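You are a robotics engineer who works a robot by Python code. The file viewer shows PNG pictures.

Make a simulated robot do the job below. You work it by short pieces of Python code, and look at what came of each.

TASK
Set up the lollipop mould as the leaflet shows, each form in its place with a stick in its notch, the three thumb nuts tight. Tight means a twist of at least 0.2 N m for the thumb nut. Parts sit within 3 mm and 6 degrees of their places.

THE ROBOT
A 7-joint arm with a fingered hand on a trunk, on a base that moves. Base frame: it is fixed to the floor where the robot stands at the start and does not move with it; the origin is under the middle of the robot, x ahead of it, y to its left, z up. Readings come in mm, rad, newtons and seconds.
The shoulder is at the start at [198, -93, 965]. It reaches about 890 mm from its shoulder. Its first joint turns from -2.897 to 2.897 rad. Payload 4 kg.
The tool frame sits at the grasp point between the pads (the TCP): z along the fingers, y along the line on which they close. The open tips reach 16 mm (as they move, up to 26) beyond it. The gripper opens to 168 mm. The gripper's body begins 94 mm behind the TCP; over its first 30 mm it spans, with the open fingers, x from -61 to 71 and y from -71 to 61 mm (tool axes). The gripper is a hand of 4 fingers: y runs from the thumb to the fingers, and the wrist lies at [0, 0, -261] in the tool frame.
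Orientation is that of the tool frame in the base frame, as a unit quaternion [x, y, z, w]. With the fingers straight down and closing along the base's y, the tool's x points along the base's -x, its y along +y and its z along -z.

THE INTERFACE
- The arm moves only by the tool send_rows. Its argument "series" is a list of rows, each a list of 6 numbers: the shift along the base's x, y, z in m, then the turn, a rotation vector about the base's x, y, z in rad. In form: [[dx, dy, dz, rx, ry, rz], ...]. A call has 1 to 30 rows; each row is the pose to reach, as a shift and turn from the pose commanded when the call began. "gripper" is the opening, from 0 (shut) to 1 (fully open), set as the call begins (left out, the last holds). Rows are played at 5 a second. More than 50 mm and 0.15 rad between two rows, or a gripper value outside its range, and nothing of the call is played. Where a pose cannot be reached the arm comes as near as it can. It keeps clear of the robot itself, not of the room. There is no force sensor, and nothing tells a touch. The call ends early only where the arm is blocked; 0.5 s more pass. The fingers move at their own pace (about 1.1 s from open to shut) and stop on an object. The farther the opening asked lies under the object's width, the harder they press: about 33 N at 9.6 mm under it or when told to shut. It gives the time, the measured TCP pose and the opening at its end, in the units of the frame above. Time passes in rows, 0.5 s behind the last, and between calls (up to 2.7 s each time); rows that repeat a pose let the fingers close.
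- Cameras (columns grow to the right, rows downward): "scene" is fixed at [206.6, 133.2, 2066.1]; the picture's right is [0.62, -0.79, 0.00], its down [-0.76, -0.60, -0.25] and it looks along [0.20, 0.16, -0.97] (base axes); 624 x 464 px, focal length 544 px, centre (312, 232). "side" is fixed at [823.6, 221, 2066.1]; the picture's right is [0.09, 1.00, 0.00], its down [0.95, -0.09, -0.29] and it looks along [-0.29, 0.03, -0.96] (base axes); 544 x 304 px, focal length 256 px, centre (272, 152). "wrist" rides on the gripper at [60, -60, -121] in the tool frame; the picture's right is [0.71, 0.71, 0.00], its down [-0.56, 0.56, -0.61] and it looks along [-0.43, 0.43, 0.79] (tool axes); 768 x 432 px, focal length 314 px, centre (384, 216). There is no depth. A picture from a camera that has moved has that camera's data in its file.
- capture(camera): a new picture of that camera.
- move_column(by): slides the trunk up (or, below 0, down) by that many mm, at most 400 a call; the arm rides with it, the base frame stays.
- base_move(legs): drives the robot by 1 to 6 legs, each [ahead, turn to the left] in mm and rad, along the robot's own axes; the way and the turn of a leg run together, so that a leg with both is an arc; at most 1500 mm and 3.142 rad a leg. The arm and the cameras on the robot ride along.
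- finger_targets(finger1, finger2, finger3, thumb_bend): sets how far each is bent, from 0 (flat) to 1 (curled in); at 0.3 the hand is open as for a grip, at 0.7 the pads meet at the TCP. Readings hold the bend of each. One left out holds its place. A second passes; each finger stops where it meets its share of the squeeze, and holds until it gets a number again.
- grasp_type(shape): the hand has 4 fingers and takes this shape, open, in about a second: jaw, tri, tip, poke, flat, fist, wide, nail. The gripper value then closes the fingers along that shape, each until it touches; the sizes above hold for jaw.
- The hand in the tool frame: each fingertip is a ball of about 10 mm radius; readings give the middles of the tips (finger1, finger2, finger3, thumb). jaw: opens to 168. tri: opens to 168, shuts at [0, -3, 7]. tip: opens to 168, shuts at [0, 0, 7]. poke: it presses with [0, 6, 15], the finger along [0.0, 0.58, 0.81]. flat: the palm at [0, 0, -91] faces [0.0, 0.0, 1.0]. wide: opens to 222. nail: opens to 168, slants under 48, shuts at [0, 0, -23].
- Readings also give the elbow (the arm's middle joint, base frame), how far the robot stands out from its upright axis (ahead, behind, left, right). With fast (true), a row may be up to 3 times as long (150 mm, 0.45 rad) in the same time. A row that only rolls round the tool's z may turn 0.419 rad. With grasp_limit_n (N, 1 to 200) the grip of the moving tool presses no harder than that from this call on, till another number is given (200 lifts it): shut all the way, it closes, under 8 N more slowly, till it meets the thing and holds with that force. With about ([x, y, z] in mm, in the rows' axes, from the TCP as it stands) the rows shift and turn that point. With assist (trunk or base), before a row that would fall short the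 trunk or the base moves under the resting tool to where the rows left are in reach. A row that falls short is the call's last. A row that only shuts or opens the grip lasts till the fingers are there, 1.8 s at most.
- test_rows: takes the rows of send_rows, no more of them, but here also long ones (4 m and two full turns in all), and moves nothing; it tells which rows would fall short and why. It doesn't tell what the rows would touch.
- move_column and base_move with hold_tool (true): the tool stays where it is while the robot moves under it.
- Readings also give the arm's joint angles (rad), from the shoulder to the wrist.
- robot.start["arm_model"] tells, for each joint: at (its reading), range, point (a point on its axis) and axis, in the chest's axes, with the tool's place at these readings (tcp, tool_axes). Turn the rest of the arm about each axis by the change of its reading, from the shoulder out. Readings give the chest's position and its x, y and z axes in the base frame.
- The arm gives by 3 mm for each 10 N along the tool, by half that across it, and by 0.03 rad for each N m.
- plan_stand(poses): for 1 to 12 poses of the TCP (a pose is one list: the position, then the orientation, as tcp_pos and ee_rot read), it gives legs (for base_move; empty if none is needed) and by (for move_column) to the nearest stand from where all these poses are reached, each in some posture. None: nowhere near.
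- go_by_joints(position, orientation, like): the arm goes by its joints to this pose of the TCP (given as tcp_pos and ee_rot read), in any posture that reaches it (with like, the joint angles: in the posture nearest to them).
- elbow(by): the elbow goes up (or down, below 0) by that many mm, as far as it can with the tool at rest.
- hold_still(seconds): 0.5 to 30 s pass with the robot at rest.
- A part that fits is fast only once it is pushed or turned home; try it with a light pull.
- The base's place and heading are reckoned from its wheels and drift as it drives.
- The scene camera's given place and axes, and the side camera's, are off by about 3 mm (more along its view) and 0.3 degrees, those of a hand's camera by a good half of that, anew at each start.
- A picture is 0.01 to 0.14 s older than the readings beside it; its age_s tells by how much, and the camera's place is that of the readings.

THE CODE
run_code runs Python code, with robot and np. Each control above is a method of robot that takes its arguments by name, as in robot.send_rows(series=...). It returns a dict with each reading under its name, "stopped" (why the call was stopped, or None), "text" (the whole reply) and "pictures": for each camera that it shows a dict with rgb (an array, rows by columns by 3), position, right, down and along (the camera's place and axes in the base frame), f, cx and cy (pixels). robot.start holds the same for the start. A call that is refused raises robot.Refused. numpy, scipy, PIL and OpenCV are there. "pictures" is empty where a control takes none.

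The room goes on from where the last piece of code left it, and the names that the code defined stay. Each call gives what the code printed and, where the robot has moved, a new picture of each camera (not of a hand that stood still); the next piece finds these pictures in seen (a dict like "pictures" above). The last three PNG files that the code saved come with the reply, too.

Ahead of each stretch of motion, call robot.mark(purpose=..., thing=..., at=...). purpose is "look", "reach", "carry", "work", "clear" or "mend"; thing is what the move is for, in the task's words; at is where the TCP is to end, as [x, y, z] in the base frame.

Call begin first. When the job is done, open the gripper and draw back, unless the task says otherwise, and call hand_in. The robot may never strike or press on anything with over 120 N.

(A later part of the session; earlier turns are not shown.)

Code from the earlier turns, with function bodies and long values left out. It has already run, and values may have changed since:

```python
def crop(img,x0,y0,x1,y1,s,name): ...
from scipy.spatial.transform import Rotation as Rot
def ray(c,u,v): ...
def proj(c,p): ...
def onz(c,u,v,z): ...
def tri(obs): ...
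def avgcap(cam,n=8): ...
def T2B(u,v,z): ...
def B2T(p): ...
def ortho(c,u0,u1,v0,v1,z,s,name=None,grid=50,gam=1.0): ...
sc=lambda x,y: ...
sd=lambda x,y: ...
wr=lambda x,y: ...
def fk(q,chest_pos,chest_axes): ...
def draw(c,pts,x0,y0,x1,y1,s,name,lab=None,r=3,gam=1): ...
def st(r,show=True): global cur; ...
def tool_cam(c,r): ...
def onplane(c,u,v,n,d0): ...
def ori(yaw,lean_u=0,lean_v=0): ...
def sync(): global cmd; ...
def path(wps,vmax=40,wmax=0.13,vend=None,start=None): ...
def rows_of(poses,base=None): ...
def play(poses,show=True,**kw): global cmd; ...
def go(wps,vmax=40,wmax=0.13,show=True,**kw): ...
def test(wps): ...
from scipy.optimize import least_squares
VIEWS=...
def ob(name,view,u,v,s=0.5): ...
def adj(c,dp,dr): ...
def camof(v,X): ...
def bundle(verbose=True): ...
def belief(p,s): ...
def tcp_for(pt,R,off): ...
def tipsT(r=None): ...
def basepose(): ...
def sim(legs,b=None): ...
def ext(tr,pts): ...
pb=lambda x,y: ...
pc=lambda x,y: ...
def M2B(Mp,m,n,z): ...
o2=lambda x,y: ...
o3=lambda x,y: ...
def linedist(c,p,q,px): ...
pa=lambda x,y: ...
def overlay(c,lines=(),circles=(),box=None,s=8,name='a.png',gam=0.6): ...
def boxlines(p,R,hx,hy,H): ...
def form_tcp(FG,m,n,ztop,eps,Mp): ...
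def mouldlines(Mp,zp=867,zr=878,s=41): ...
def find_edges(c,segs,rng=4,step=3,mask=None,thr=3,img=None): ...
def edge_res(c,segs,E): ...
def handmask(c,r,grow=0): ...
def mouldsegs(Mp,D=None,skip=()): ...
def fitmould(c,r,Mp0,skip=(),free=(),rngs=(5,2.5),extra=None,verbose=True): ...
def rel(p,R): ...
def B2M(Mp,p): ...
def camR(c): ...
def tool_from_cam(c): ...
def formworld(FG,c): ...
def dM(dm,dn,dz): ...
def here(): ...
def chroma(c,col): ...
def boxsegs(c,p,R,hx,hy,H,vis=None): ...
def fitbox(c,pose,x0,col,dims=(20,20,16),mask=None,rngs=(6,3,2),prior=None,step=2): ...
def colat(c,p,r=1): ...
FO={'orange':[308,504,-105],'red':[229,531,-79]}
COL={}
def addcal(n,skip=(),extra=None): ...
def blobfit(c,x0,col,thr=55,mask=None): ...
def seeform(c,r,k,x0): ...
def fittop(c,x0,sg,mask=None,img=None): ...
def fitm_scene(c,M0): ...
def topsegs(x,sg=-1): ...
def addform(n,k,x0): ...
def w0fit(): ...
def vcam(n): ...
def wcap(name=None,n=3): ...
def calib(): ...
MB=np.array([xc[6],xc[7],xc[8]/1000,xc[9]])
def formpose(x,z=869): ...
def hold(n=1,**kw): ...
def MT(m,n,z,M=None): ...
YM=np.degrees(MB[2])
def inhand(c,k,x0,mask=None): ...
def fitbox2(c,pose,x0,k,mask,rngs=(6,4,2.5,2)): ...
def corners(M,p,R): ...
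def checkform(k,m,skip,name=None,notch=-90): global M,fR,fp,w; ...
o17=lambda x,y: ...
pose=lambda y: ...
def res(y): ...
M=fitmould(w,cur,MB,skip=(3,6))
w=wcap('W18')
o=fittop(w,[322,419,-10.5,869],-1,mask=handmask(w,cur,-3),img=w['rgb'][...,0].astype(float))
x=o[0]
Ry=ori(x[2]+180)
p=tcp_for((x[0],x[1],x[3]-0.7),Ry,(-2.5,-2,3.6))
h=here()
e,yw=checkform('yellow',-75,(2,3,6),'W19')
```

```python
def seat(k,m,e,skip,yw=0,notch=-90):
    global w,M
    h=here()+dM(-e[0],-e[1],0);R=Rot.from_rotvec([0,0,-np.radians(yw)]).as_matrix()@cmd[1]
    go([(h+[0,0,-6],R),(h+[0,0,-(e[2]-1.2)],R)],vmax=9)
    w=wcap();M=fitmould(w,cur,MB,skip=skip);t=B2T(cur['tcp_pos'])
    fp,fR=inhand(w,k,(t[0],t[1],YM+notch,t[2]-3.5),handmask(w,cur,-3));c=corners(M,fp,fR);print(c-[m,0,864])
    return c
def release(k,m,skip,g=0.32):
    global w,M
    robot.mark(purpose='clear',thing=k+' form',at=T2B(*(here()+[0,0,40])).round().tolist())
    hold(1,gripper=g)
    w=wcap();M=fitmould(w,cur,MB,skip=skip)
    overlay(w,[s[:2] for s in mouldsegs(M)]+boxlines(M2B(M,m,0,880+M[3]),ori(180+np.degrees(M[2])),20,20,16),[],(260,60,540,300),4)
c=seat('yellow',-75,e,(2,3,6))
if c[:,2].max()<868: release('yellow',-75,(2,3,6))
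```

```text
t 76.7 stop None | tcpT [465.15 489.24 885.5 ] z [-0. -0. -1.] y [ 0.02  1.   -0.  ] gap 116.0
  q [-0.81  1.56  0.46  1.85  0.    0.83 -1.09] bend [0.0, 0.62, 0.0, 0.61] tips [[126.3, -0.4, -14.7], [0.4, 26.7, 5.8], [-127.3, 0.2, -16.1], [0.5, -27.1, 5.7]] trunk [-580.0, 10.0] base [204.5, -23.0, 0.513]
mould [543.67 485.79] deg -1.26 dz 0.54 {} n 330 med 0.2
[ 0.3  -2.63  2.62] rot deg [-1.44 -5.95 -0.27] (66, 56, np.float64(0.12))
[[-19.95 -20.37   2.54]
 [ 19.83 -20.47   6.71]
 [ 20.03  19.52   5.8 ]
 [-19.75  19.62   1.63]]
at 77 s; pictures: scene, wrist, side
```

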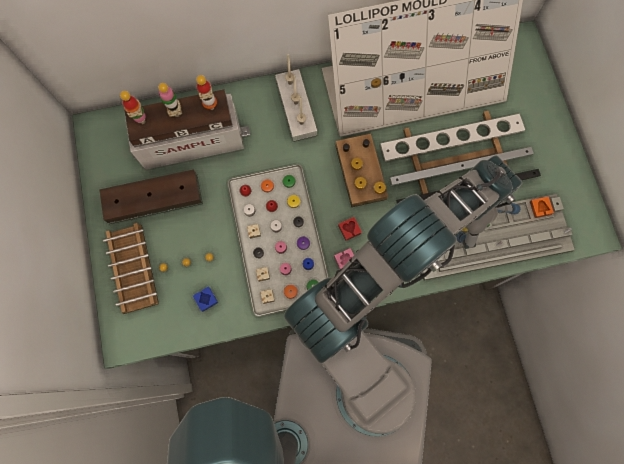

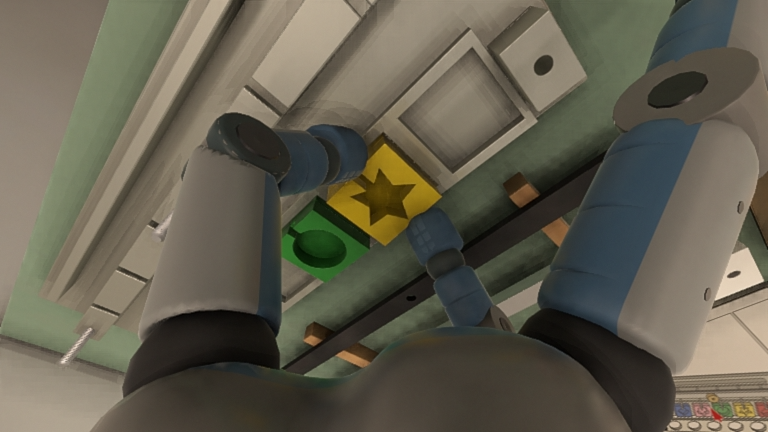

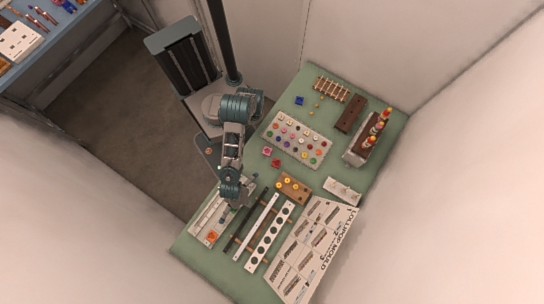

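```python
def fitface(c,k,p0,R0,mask,rngs=(4,2.5,2)):
    pose=lambda y:(p0+y[:3],Rot.from_rotvec(y[3:]/100).as_matrix()@R0)
    def segs(y):
        p,R=pose(y);cs=[p+R@[20*a,20*b,0] for a,b in [(1,1),(1,-1),(-1,-1),(-1,1),(1,1)]];return [(cs[j],cs[j+1],p,-1) for j in range(4)]
    x=np.zeros(6);img=c['rgb'][...,np.argmax(COL[k])].astype(float)
    for rg in rngs:
        E=find_edges(c,segs(x),rg,2,mask,img=img);so=least_squares(lambda y:np.r_[edge_res(c,segs(y),E),y[3:]*0.02],x,loss='cauchy',f_scale=0.3);x=so.x
    print('face',len(E),np.median(np.abs(so.fun)).round(2));return pose(x)
fp,fR=fitface(w,'yellow',M2B(M,-75,0,883),ori(180+YM),handmask(w,cur,-3));print(corners(M,fp,fR)-[-75,0,864])
overlay(w,[s[:2] for s in mouldsegs(M)]+boxlines(fp,fR,20,20,16),[],(300,110,470,270),8)
```

```text
face 99 0.06
[[-18.01 -19.55  -0.76]
 [ 21.48 -19.56   5.6 ]
 [ 21.51  20.44   5.45]
 [-17.98  20.44  -0.9 ]]
at 77 s; pictures: a.png
```

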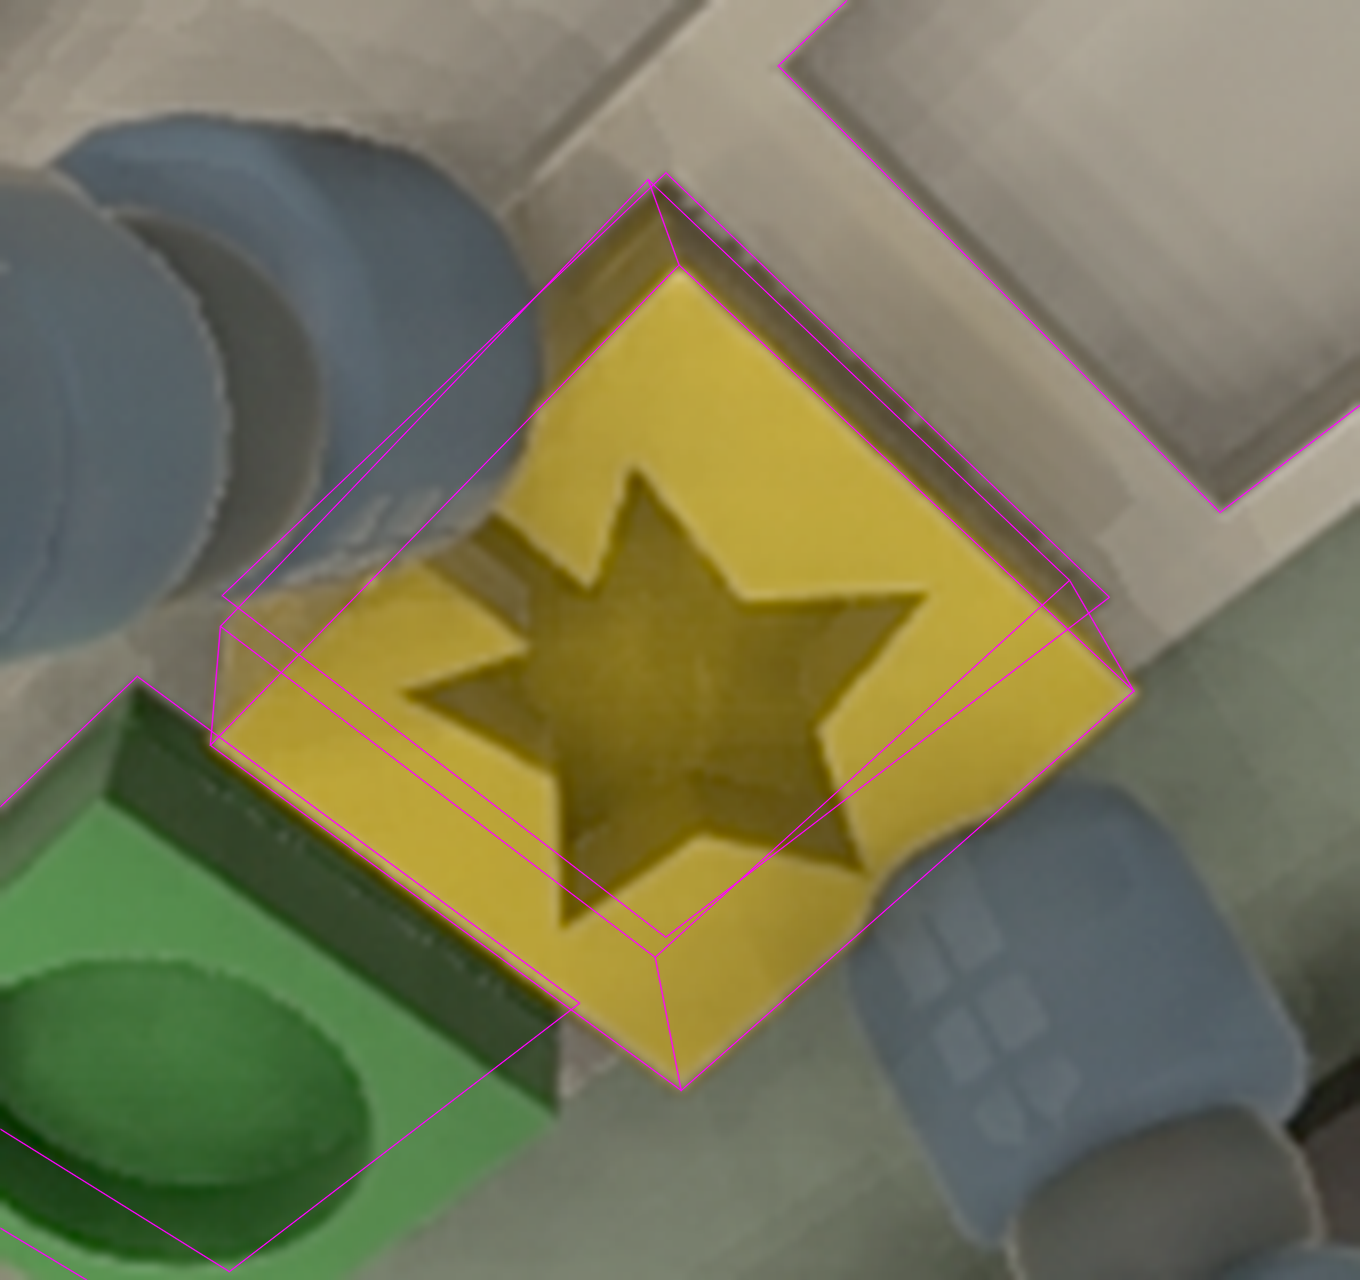

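```python
robot.mark(purpose='carry',thing='yellow form',at=T2B(*(here()+dM(-2.2,-0.2,0.3))).round().tolist())
go([(here()+dM(-2.2,-0.2,0.3),cmd[1])],vmax=5)
w=wcap();M=fitmould(w,cur,MB,skip=(2,3,6))
fp,fR=fitface(w,'yellow',fp+T2B(-2,0,0),fR,handmask(w,cur,-3));c=corners(M,fp,fR)-[-75,0,864];print(c)
if c[:,0].max()<20.6: release('yellow',-75,(2,3,6))
```

```text
t 77.3 stop None | tcpT [464.59 489.3  885.3 ] z [ 0. -0. -1.] y [ 0.02  1.   -0.  ] gap 116.0
  q [-0.82  1.56  0.46  1.86  0.    0.83 -1.09] bend [0.0, 0.62, 0.0, 0.61] tips [[126.3, -0.4, -14.7], [0.4, 26.7, 5.8], [-127.3, 0.2, -16.1], [0.5, -27.1, 5.7]] trunk [-580.0, 10.0] base [204.5, -23.0, 0.513]
mould [542.66 486.13] deg -1.31 dz 0.69 {} n 318 med 0.21
face 100 0.05
[[-18.5  -19.77  -0.14]
 [ 21.06 -19.74   5.73]
 [ 21.08  20.26   5.44]
 [-18.49  20.23  -0.44]]
at 77 s; pictures: scene, wrist, side
```

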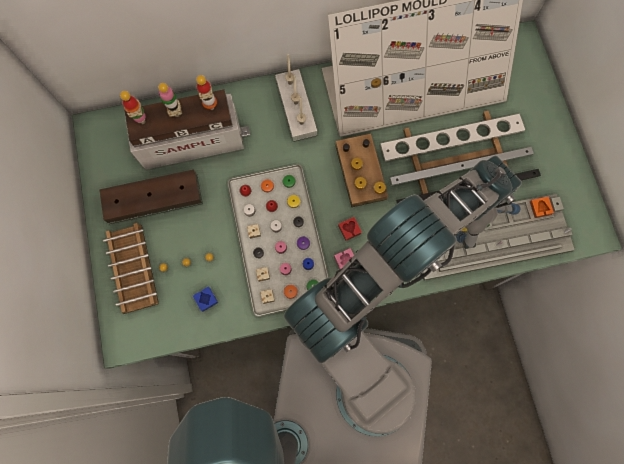

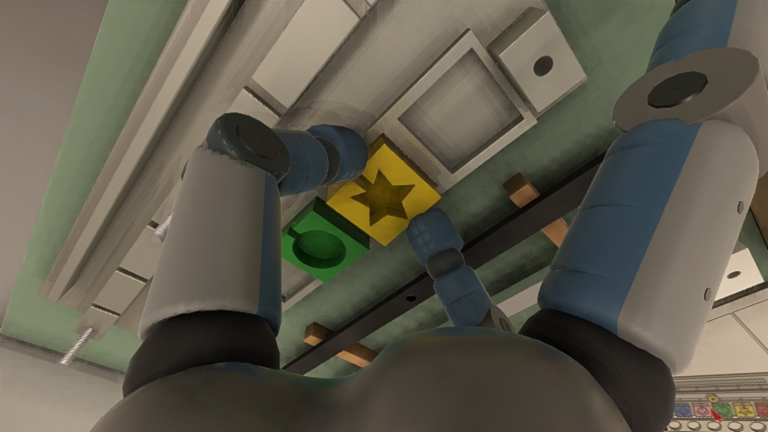

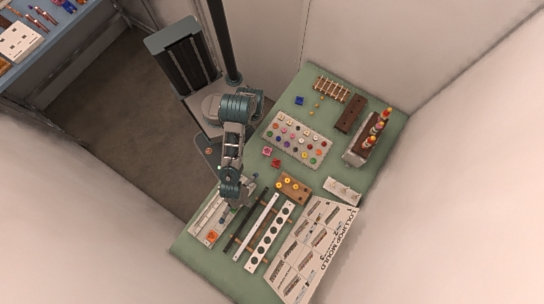

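```python
print(here(),B2T(cur['tcp_pos']))
for n,k in(('W12','orange'),('W19','yellow')):
    c=vcam(n);r=VIEWS[n]['r'];t=B2T(r['tcp_pos']);p,R=fitface(c,k,T2B(t[0]+1,t[1]-2,t[2]-3),ori(180+YM),handmask(c,r,-3))
    print(B2T(p),[B2T(R[:,i]).round(3) for i in range(3)])
    overlay(c,boxlines(p,R,20,20,16)+boxlines(p,R,20,20,18)[1:2],[],(340,115,460,205),12,n+'.png')
```

```text
[464.35 488.64 884.6 ] [464.59 489.3  885.3 ]
face 95 0.06
[669.55 483.79 894.59] [array([-0.02, -1.  , -0.  ]), array([-1.  ,  0.02, -0.01]), array([ 0.01,  0.  , -1.  ])]
face 93 0.03
[469.48 489.2  895.24] [array([-0.02, -1.  , -0.01]), array([-1.  ,  0.02,  0.01]), array([-0.01,  0.01, -1.  ])]
at 77 s; pictures: W12.png, W19.png
```

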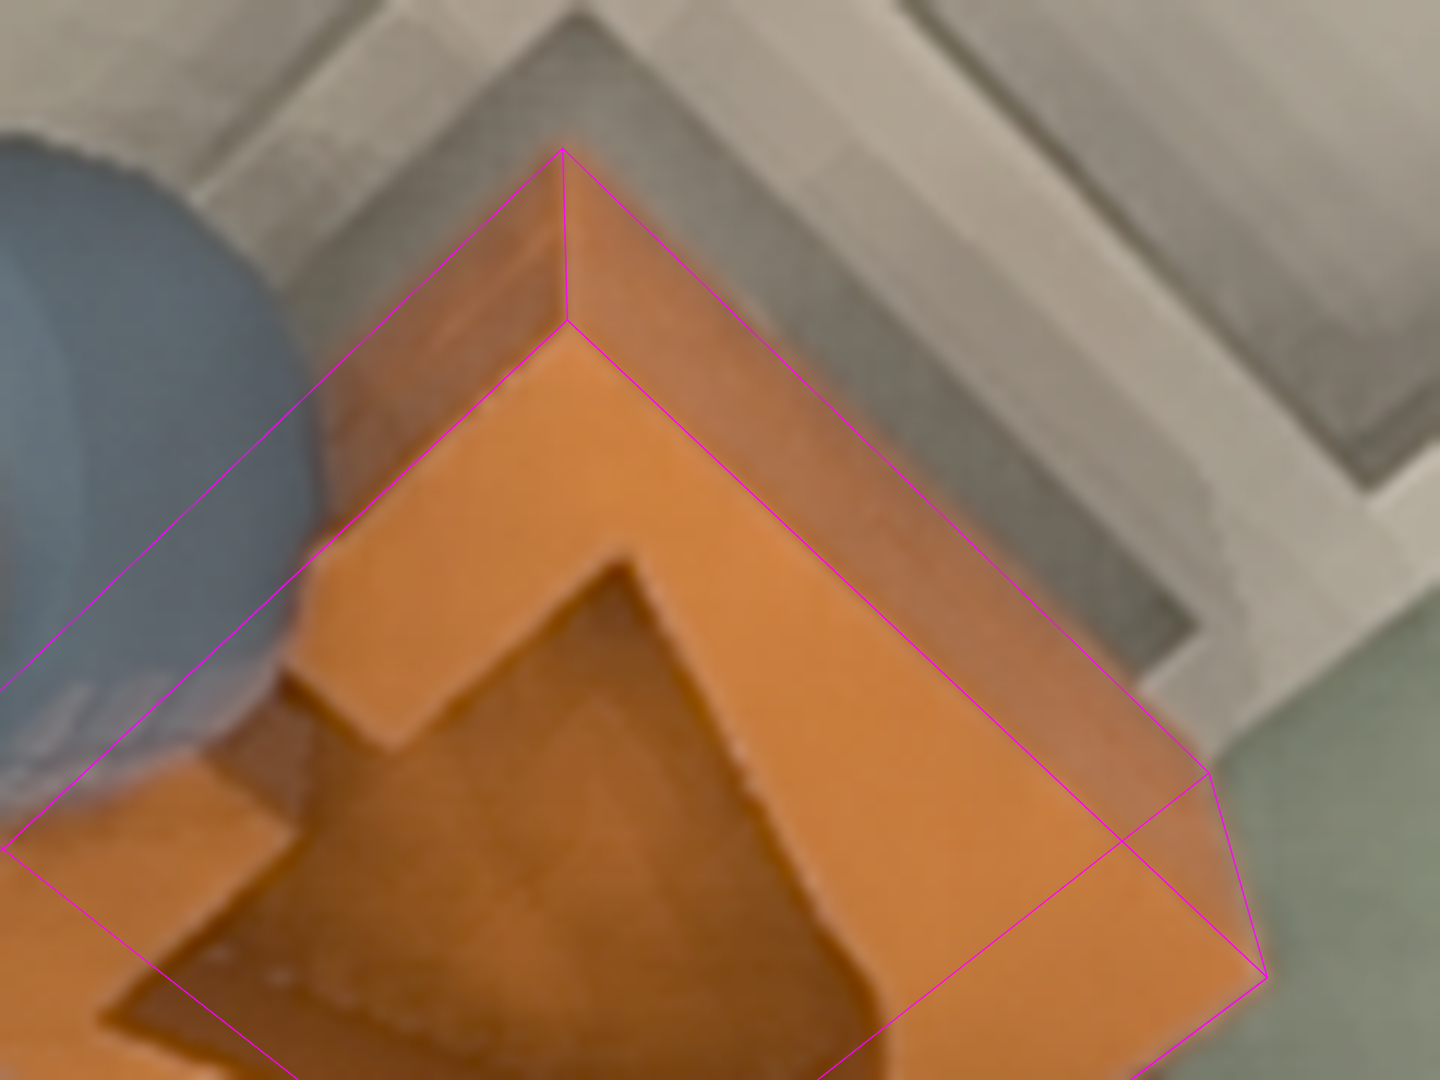

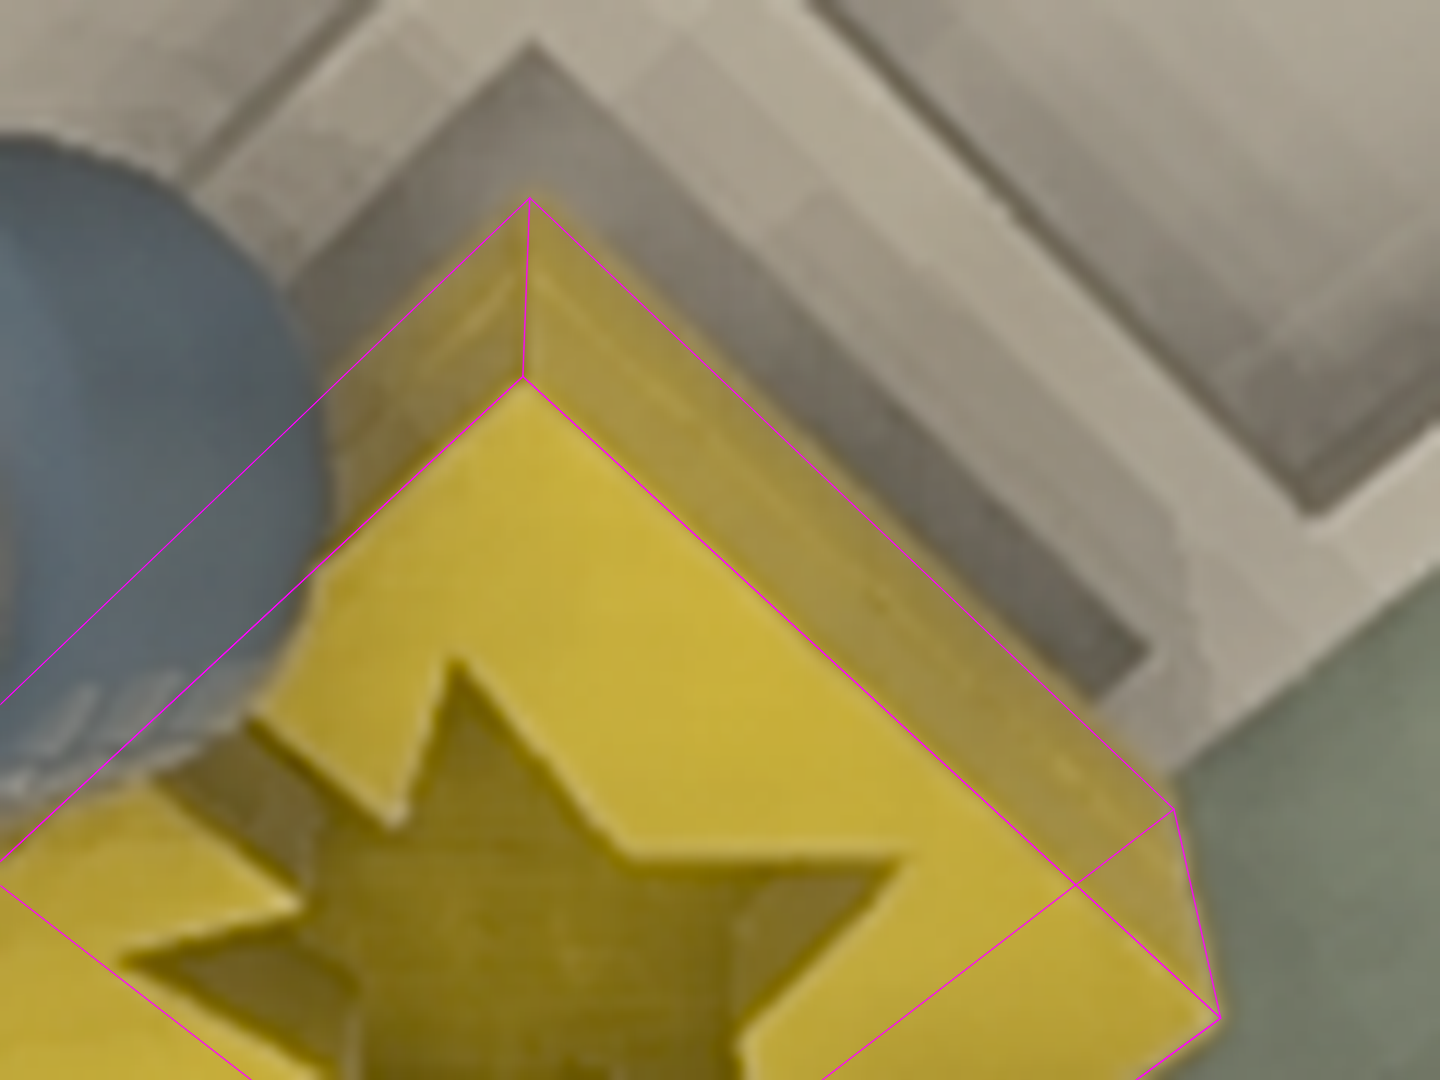

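```python
HF=17.6
def corners(M,p,R): return np.array([B2M(M,p+R@[20*a,20*b,HF]) for a,b in[(1,1),(1,-1),(-1,-1),(-1,1)]])
go([(here()+dM(-1.8,0,0.5),cmd[1])],vmax=5)
w=wcap();M=fitmould(w,cur,MB,skip=(2,3,6))
fp,fR=fitface(w,'yellow',fp+T2B(-1.5,0,0),fR,handmask(w,cur,-3));c=corners(M,fp,fR)-[-75,0,862.4];print(c)
if c[:,0].max()<20.5: release('yellow',-75,(2,3,6))
```

```text
t 78.0 stop None | tcpT [463.46 488.62 885.9 ] z [ 0. -0. -1.] y [ 0.02  1.   -0.  ] gap 116.0
  q [-0.82  1.56  0.46  1.86  0.    0.82 -1.09] bend [0.0, 0.62, 0.0, 0.61] tips [[126.3, -0.4, -14.7], [0.4, 26.7, 5.8], [-127.3, 0.2, -16.1], [0.5, -27.1, 5.7]] trunk [-580.0, 10.0] base [204.5, -23.0, 0.513]
mould [543.53 486.59] deg -1.37 dz 0.54 {} n 286 med 0.26
face 102 0.05
[[-19.19 -19.88  -0.26]
 [ 20.39 -19.76   5.52]
 [ 20.28  20.24   5.47]
 [-19.3   20.12  -0.3 ]]
t 79.0 stop None | tcpT [461.87 489.9  886.5 ] z [ 0. -0. -1.] y [ 0.02  1.   -0.  ] gap 53.4
  q [-0.82  1.56  0.46  1.87  0.    0.82 -1.09] bend [0.04, 0.57, 0.02, 0.57] tips [[124.8, 0.1, -14.5], [-0.7, 35.5, 7.2], [-124.4, -0.2, -13.4], [-0.2, -36.9, 7.1]] trunk [-580.0, 10.0] base [204.5, -23.0, 0.513]
mould [543.45 486.48] deg -1.20 dz -0.82 {} n 264 med 0.15
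at 79 s; pictures: scene, wrist, side, a.png
```

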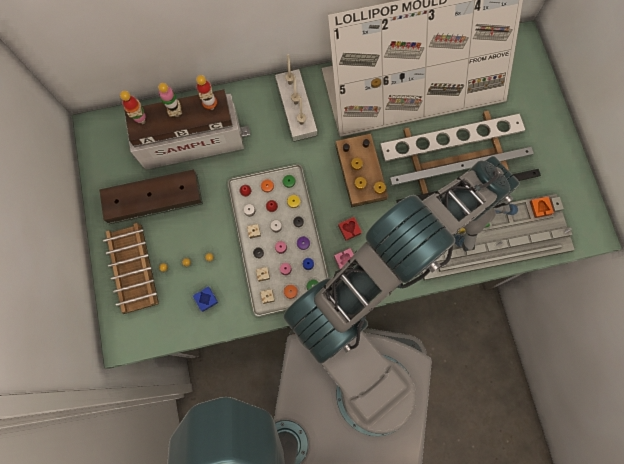

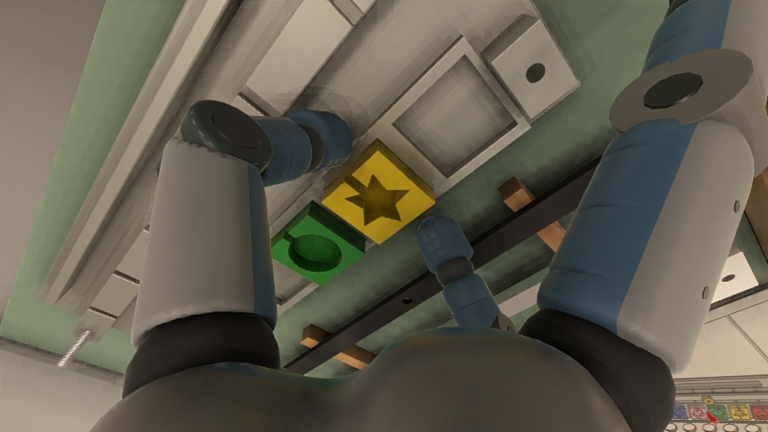

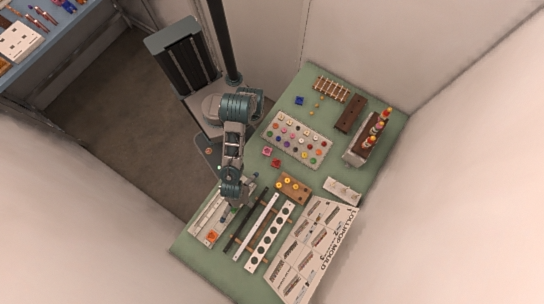

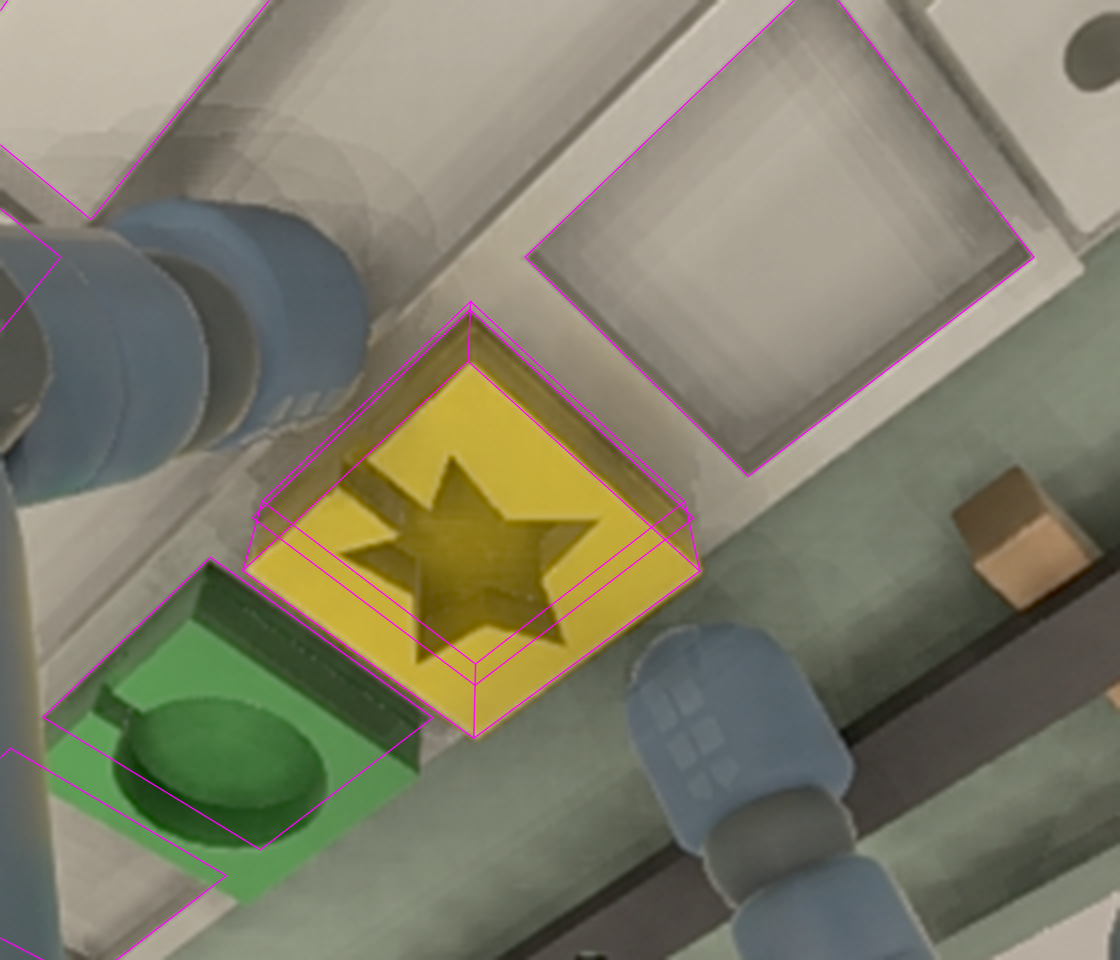

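```python
x=FO['red'];Rr=ori(x[2]+180);h=here()
robot.mark(purpose='reach',thing='red form',at=T2B(x[0],x[1],873).round().tolist())
go([(h+[-3,0,32],cmd[1]),((380,505,940),ori(94)),((x[0]+12,x[1]-2,935),Rr),((x[0],x[1],903),Rr)],vmax=42,gripper=0.33,grasp_limit_n=11)
def lookform(k,x0,name=None):
    global w
    w=wcap(name);img=w['rgb'][...,np.argmax(COL[k])].astype(float)
    xb=blobfit(w,x0,COL[k]);o=fittop(w,list(xb)+[869],-1,mask=handmask(w,cur,-3),img=img);print(xb,o,'cmd',here(),'read',B2T(cur['tcp_pos']))
    overlay(w,boxlines(*formpose(o[0]),20,20,18),[],(260,60,540,300),4);return o[0]
x=lookform('red',x,'W20')
```

```text
t 81.3 stop None | tcpT [230.41 530.12 905.2 ] z [ 0.  0. -1.] y [-0.21  0.98  0.  ] gap 54.9
  q [-1.28  1.49  0.19  2.18  0.    0.77 -0.79] bend [0.05, 0.57, 0.04, 0.57] tips [[123.9, 0.1, -13.1], [-0.7, 37.1, 6.4], [-124.0, 0.5, -13.5], [-0.2, -36.9, 7.1]] trunk [-580.0, 10.0] base [204.5, -23.0, 0.513]
[227.81 532.67 -77.33] (array([228.55, 531.84, -77.14, 869.75]), 123, np.float64(0.11)) cmd [230.81 531.67 903.  ] read [230.41 530.12 905.2 ]
at 81 s; pictures: scene, wrist, side, a.png
```

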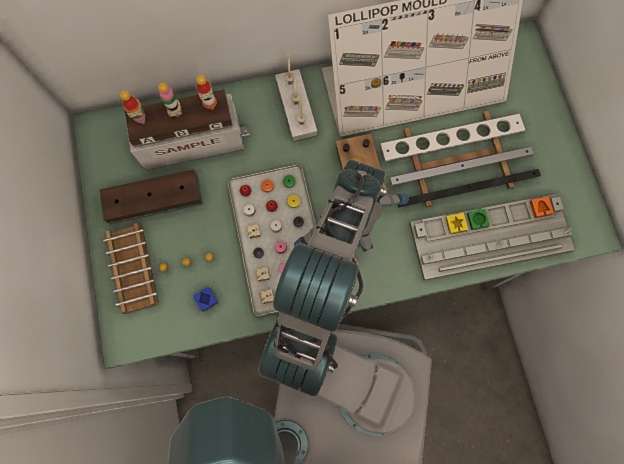

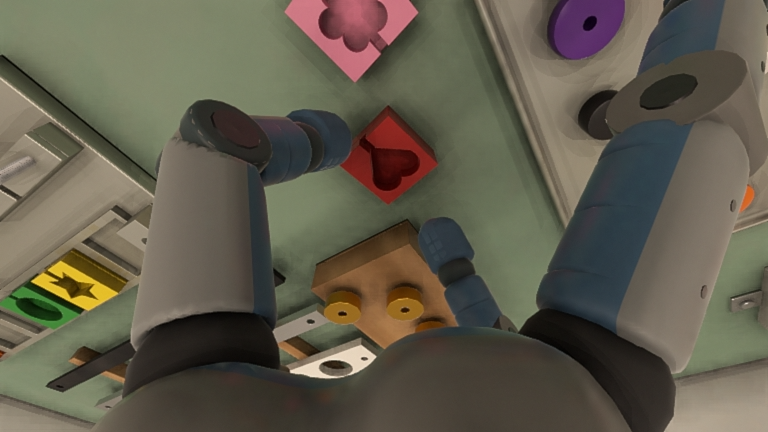

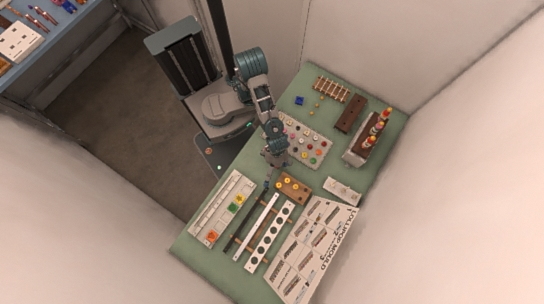

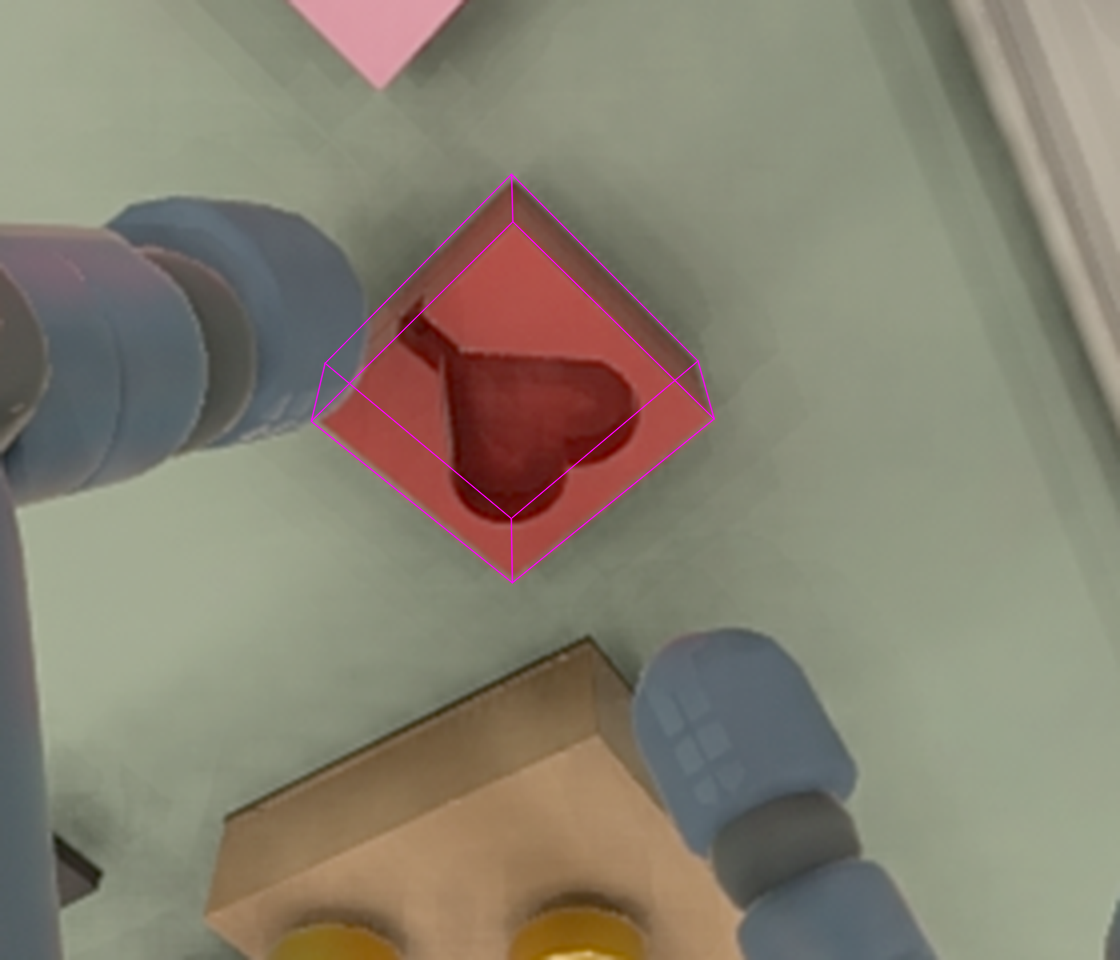

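```python
Rr=ori(x[2]+180)
go([((x[0]+0.3,x[1]+0.8,871.8),Rr)],vmax=18)
print(tipsT())
st(robot.finger_targets(finger1=0.0,finger3=0.0,finger2=0.65,thumb_bend=0.65))
print(tipsT())
robot.mark(purpose='carry',thing='red form',at=M2B(MB,-125,0,885).round().tolist())
go([(here()+[0,0,14],Rr)],vmax=12)
```

```text
t 82.5 stop None | tcpT [229.47 533.76 872.7 ] z [ 0.  0. -1.] y [-0.22  0.97  0.  ] gap 54.9
  q [-1.28  1.48  0.27  2.21  0.    0.66 -0.8 ] bend [0.05, 0.57, 0.04, 0.57] tips [[123.9, 0.1, -13.1], [-0.7, 37.1, 6.4], [-124.0, 0.5, -13.5], [-0.2, -36.9, 7.1]] trunk [-580.0, 10.0] base [204.5, -23.0, 0.513]
[[108.64 506.23 885.56]
 [221.89 570.09 866.32]
 [350.21 561.87 886.44]
 [237.9  497.84 865.58]]
t 83.8 stop None | tcpT [228.58 531.85 872.5 ] z [ 0.  0. -1.] y [-0.22  0.97  0.  ] gap 114.9
  q [-1.28  1.48  0.27  2.21  0.    0.66 -0.8 ] bend [0.0, 0.58, 0.0, 0.65] tips [[125.8, -0.4, -15.1], [0.1, 32.9, 9.3], [-129.7, 0.1, -18.5], [0.0, -21.4, 6.8]] trunk [-580.0, 10.0] base [204.5, -23.0, 0.513]
[[106.01 503.41 887.36]
 [221.17 563.91 863.22]
 [354.96 560.84 891.25]
 [233.36 511.   865.69]]
t 84.7 stop None | tcpT [229.23 533.57 887.3 ] z [ 0.  0. -1.] y [-0.22  0.97  0.  ] gap 114.2
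  q [-1.27  1.48  0.23  2.2   0.    0.7  -0.79] bend [0.0, 0.56, 0.0, 0.65] tips [[125.8, -0.4, -15.1], [0.6, 37.0, 11.1], [-129.5, 0.2, -19.1], [0.6, -17.5, 5.3]] trunk [-580.0, 10.0] base [204.5, -23.0, 0.513]
at 85 s; pictures: scene, wrist, side
```

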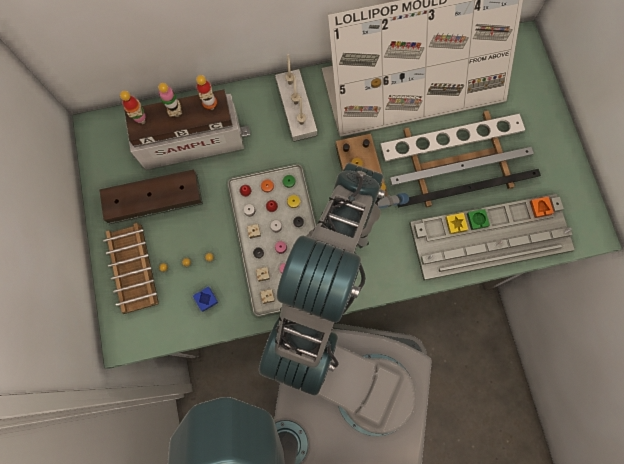

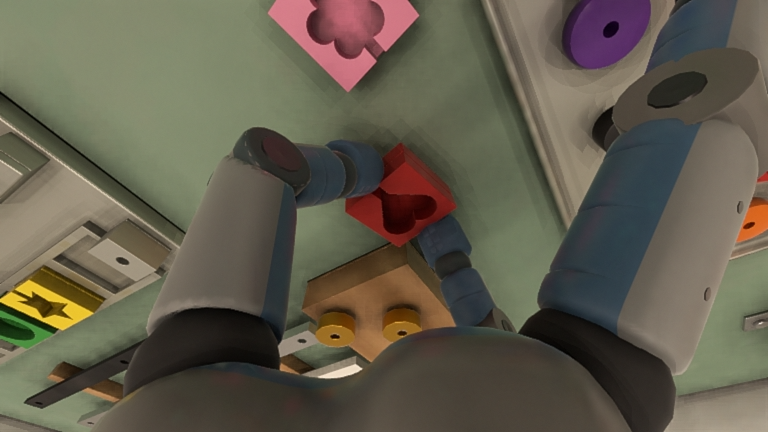

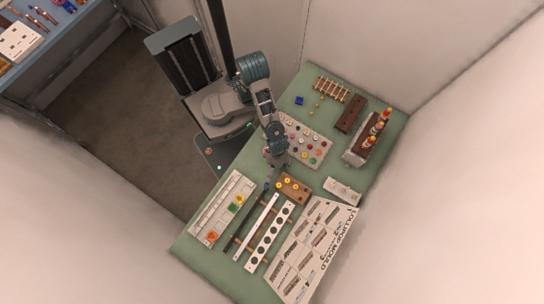

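```python
w=wcap('W21');Rm=Rot.from_quat(cur['ee_rot']).as_matrix();tp=np.array(cur['tcp_pos'])
Rf0=Rm@Rot.from_rotvec([0.1,0,0]).as_matrix()@ori(0).T@ori(-180-90+0)  # placeholder, replaced below
Rrel=ori(90).T@ori(180)
p0=tp+Rm@[0,9,4];R0=Rm@Rot.from_rotvec([0.1,0,0]).as_matrix()@Rrel
fp,fR=fitface(w,'red',p0,R0,handmask(w,cur,-3),rngs=(7,4,2.5,2))
overlay(w,boxlines(fp,fR,20,20,18),[],(300,110,500,270),7)
IH=(Rm.T@(fp-tp),Rm.T@fR);print(IH[0],np.degrees(Rot.from_matrix(IH[1]@Rrel.T).as_rotvec()))
print([IH[1].T@(np.array(t)-IH[0]) for t in cur['fingertips']])
```

```text
face 87 0.1
[0.22 9.03 4.43] [ 7.36 -0.12  0.75]
[array([ 13.51, 125.39, -18.31]), array([-28.58,   0.76,   3.03]), array([  10.07, -129.9 ,  -22.04]), array([26.21,  0.04,  4.26])]
at 85 s; pictures: a.png
```

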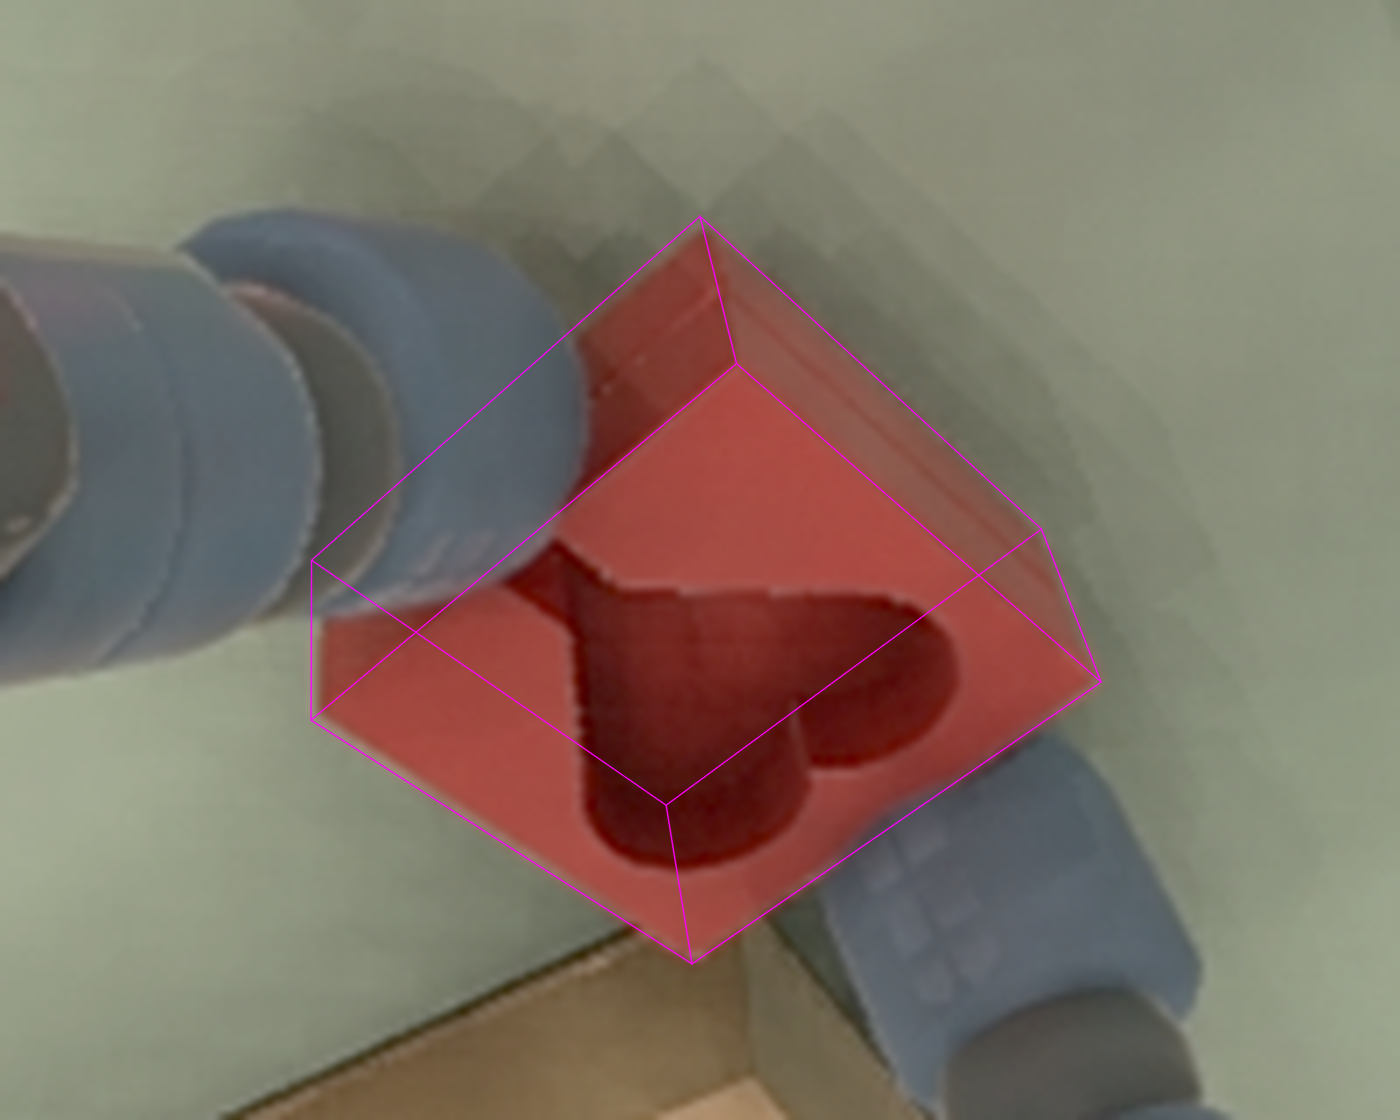

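```python
def lumi(c): return c['rgb'].astype(float)@[0.299,0.587,0.114]
def fitface(c,k,p0,R0,mask,rngs=(4,2.5,2),bottom=True):
    pose=lambda y:(p0+y[:3],Rot.from_rotvec(y[3:]/100).as_matrix()@R0)
    def segs(y):
        p,R=pose(y);cs=[p+R@[20*a,20*b,0] for a,b in [(1,1),(1,-1),(-1,-1),(-1,1),(1,1)]];return [(cs[j],cs[j+1],p,0) for j in range(4)]
    x=np.zeros(6);img=lumi(c)
    for rg in rngs:
        E=find_edges(c,segs(x),rg,2,mask,img=img,thr=2.5);so=least_squares(lambda y:np.r_[edge_res(c,segs(y),E),y[3:]*0.02],x,loss='cauchy',f_scale=0.3);x=so.x
    print('face',np.bincount([e[0] for e in E]),np.median(np.abs(so.fun)).round(2));return pose(x)
fp,fR=fitface(w,'red',fp,fR,handmask(w,cur,-3),rngs=(3,2,1.5))
overlay(w,boxlines(fp,fR,20,20,18),[],(300,110,500,270),7,'b.png')
IH=(Rm.T@(fp-tp),Rm.T@fR);print(IH[0],np.degrees(Rot.from_matrix(IH[1]@Rrel.T).as_rotvec()))
def tool_for(IH,p,R):
    Rt=R@IH[1].T;return B2T(p-Rt@IH[0]),Rt
pp,Rp=tool_for(IH,M2B(MB,-125,0,897),ori(180+YM));print(pp,B2T(Rp[:,2]))
h=here()
go([(h+[4,-2,32],cmd[1]),(pp+[-30,3,32],Rp),(pp,Rp)],vmax=36)
def checkform(k,m,skip,IH,name=None):
    global w,M,fp,fR
    w=wcap(name);Rm=Rot.from_quat(cur['ee_rot']).as_matrix();tp=np.array(cur['tcp_pos'])
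    M=fitmould(w,cur,MB,skip=skip)
    fp,fR=fitface(w,k,tp+Rm@IH[0],Rm@IH[1],handmask(w,cur,-3),rngs=(4,2.5,1.5));c=corners(M,fp,fR)-[m,0,862.4];print(c)
    yaw=np.degrees(np.arctan2(*((c[1]-c[0]+c[2]-c[3])[1::-1])))
    print('error',c.mean(0),'yaw',round(yaw,2),'in tool',Rm.T@(fp-tp))
    overlay(w,[s[:2] for s in mouldsegs(M)]+boxlines(fp,fR,20,20,HF),[],(260,60,540,300),5)
    return c.mean(0),yaw
e,yw=checkform('red',-125,(1,2,3,6),IH,'W22')
```

```text
face [ 9 31 10 19] 0.11
[-0.53 10.21  6.5 ] [5.86 0.43 0.4 ]
[418.16 479.19 902.42] [ 0.01  0.1  -0.99]
t 87.0 stop None | tcpT [418.58 480.21 903.2 ] z [ 0.01  0.1  -0.99] y [0.01 0.99 0.1 ] gap 114.2
  q [-0.98  1.78  0.33  2.   -0.12  0.75 -1.07] bend [0.0, 0.56, 0.0, 0.65] tips [[125.8, -0.4, -15.1], [0.6, 37.0, 11.1], [-129.5, 0.2, -19.1], [0.6, -17.5, 5.3]] trunk [-580.0, 10.0] base [204.5, -23.0, 0.513]
mould [542.2  486.89] deg -1.17 dz 0.84 {} n 201 med 0.12
face [11 31 11 18] 0.09
[[-16.72 -18.96  17.66]
 [ 23.27 -19.44  18.18]
 [ 23.76  20.54  17.24]
 [-16.23  21.02  16.72]]
error [ 3.52  0.79 17.45] yaw -0.68 in tool [-1.77  9.82  5.98]
at 87 s; pictures: scene, wrist, side, b.png, a.png
```

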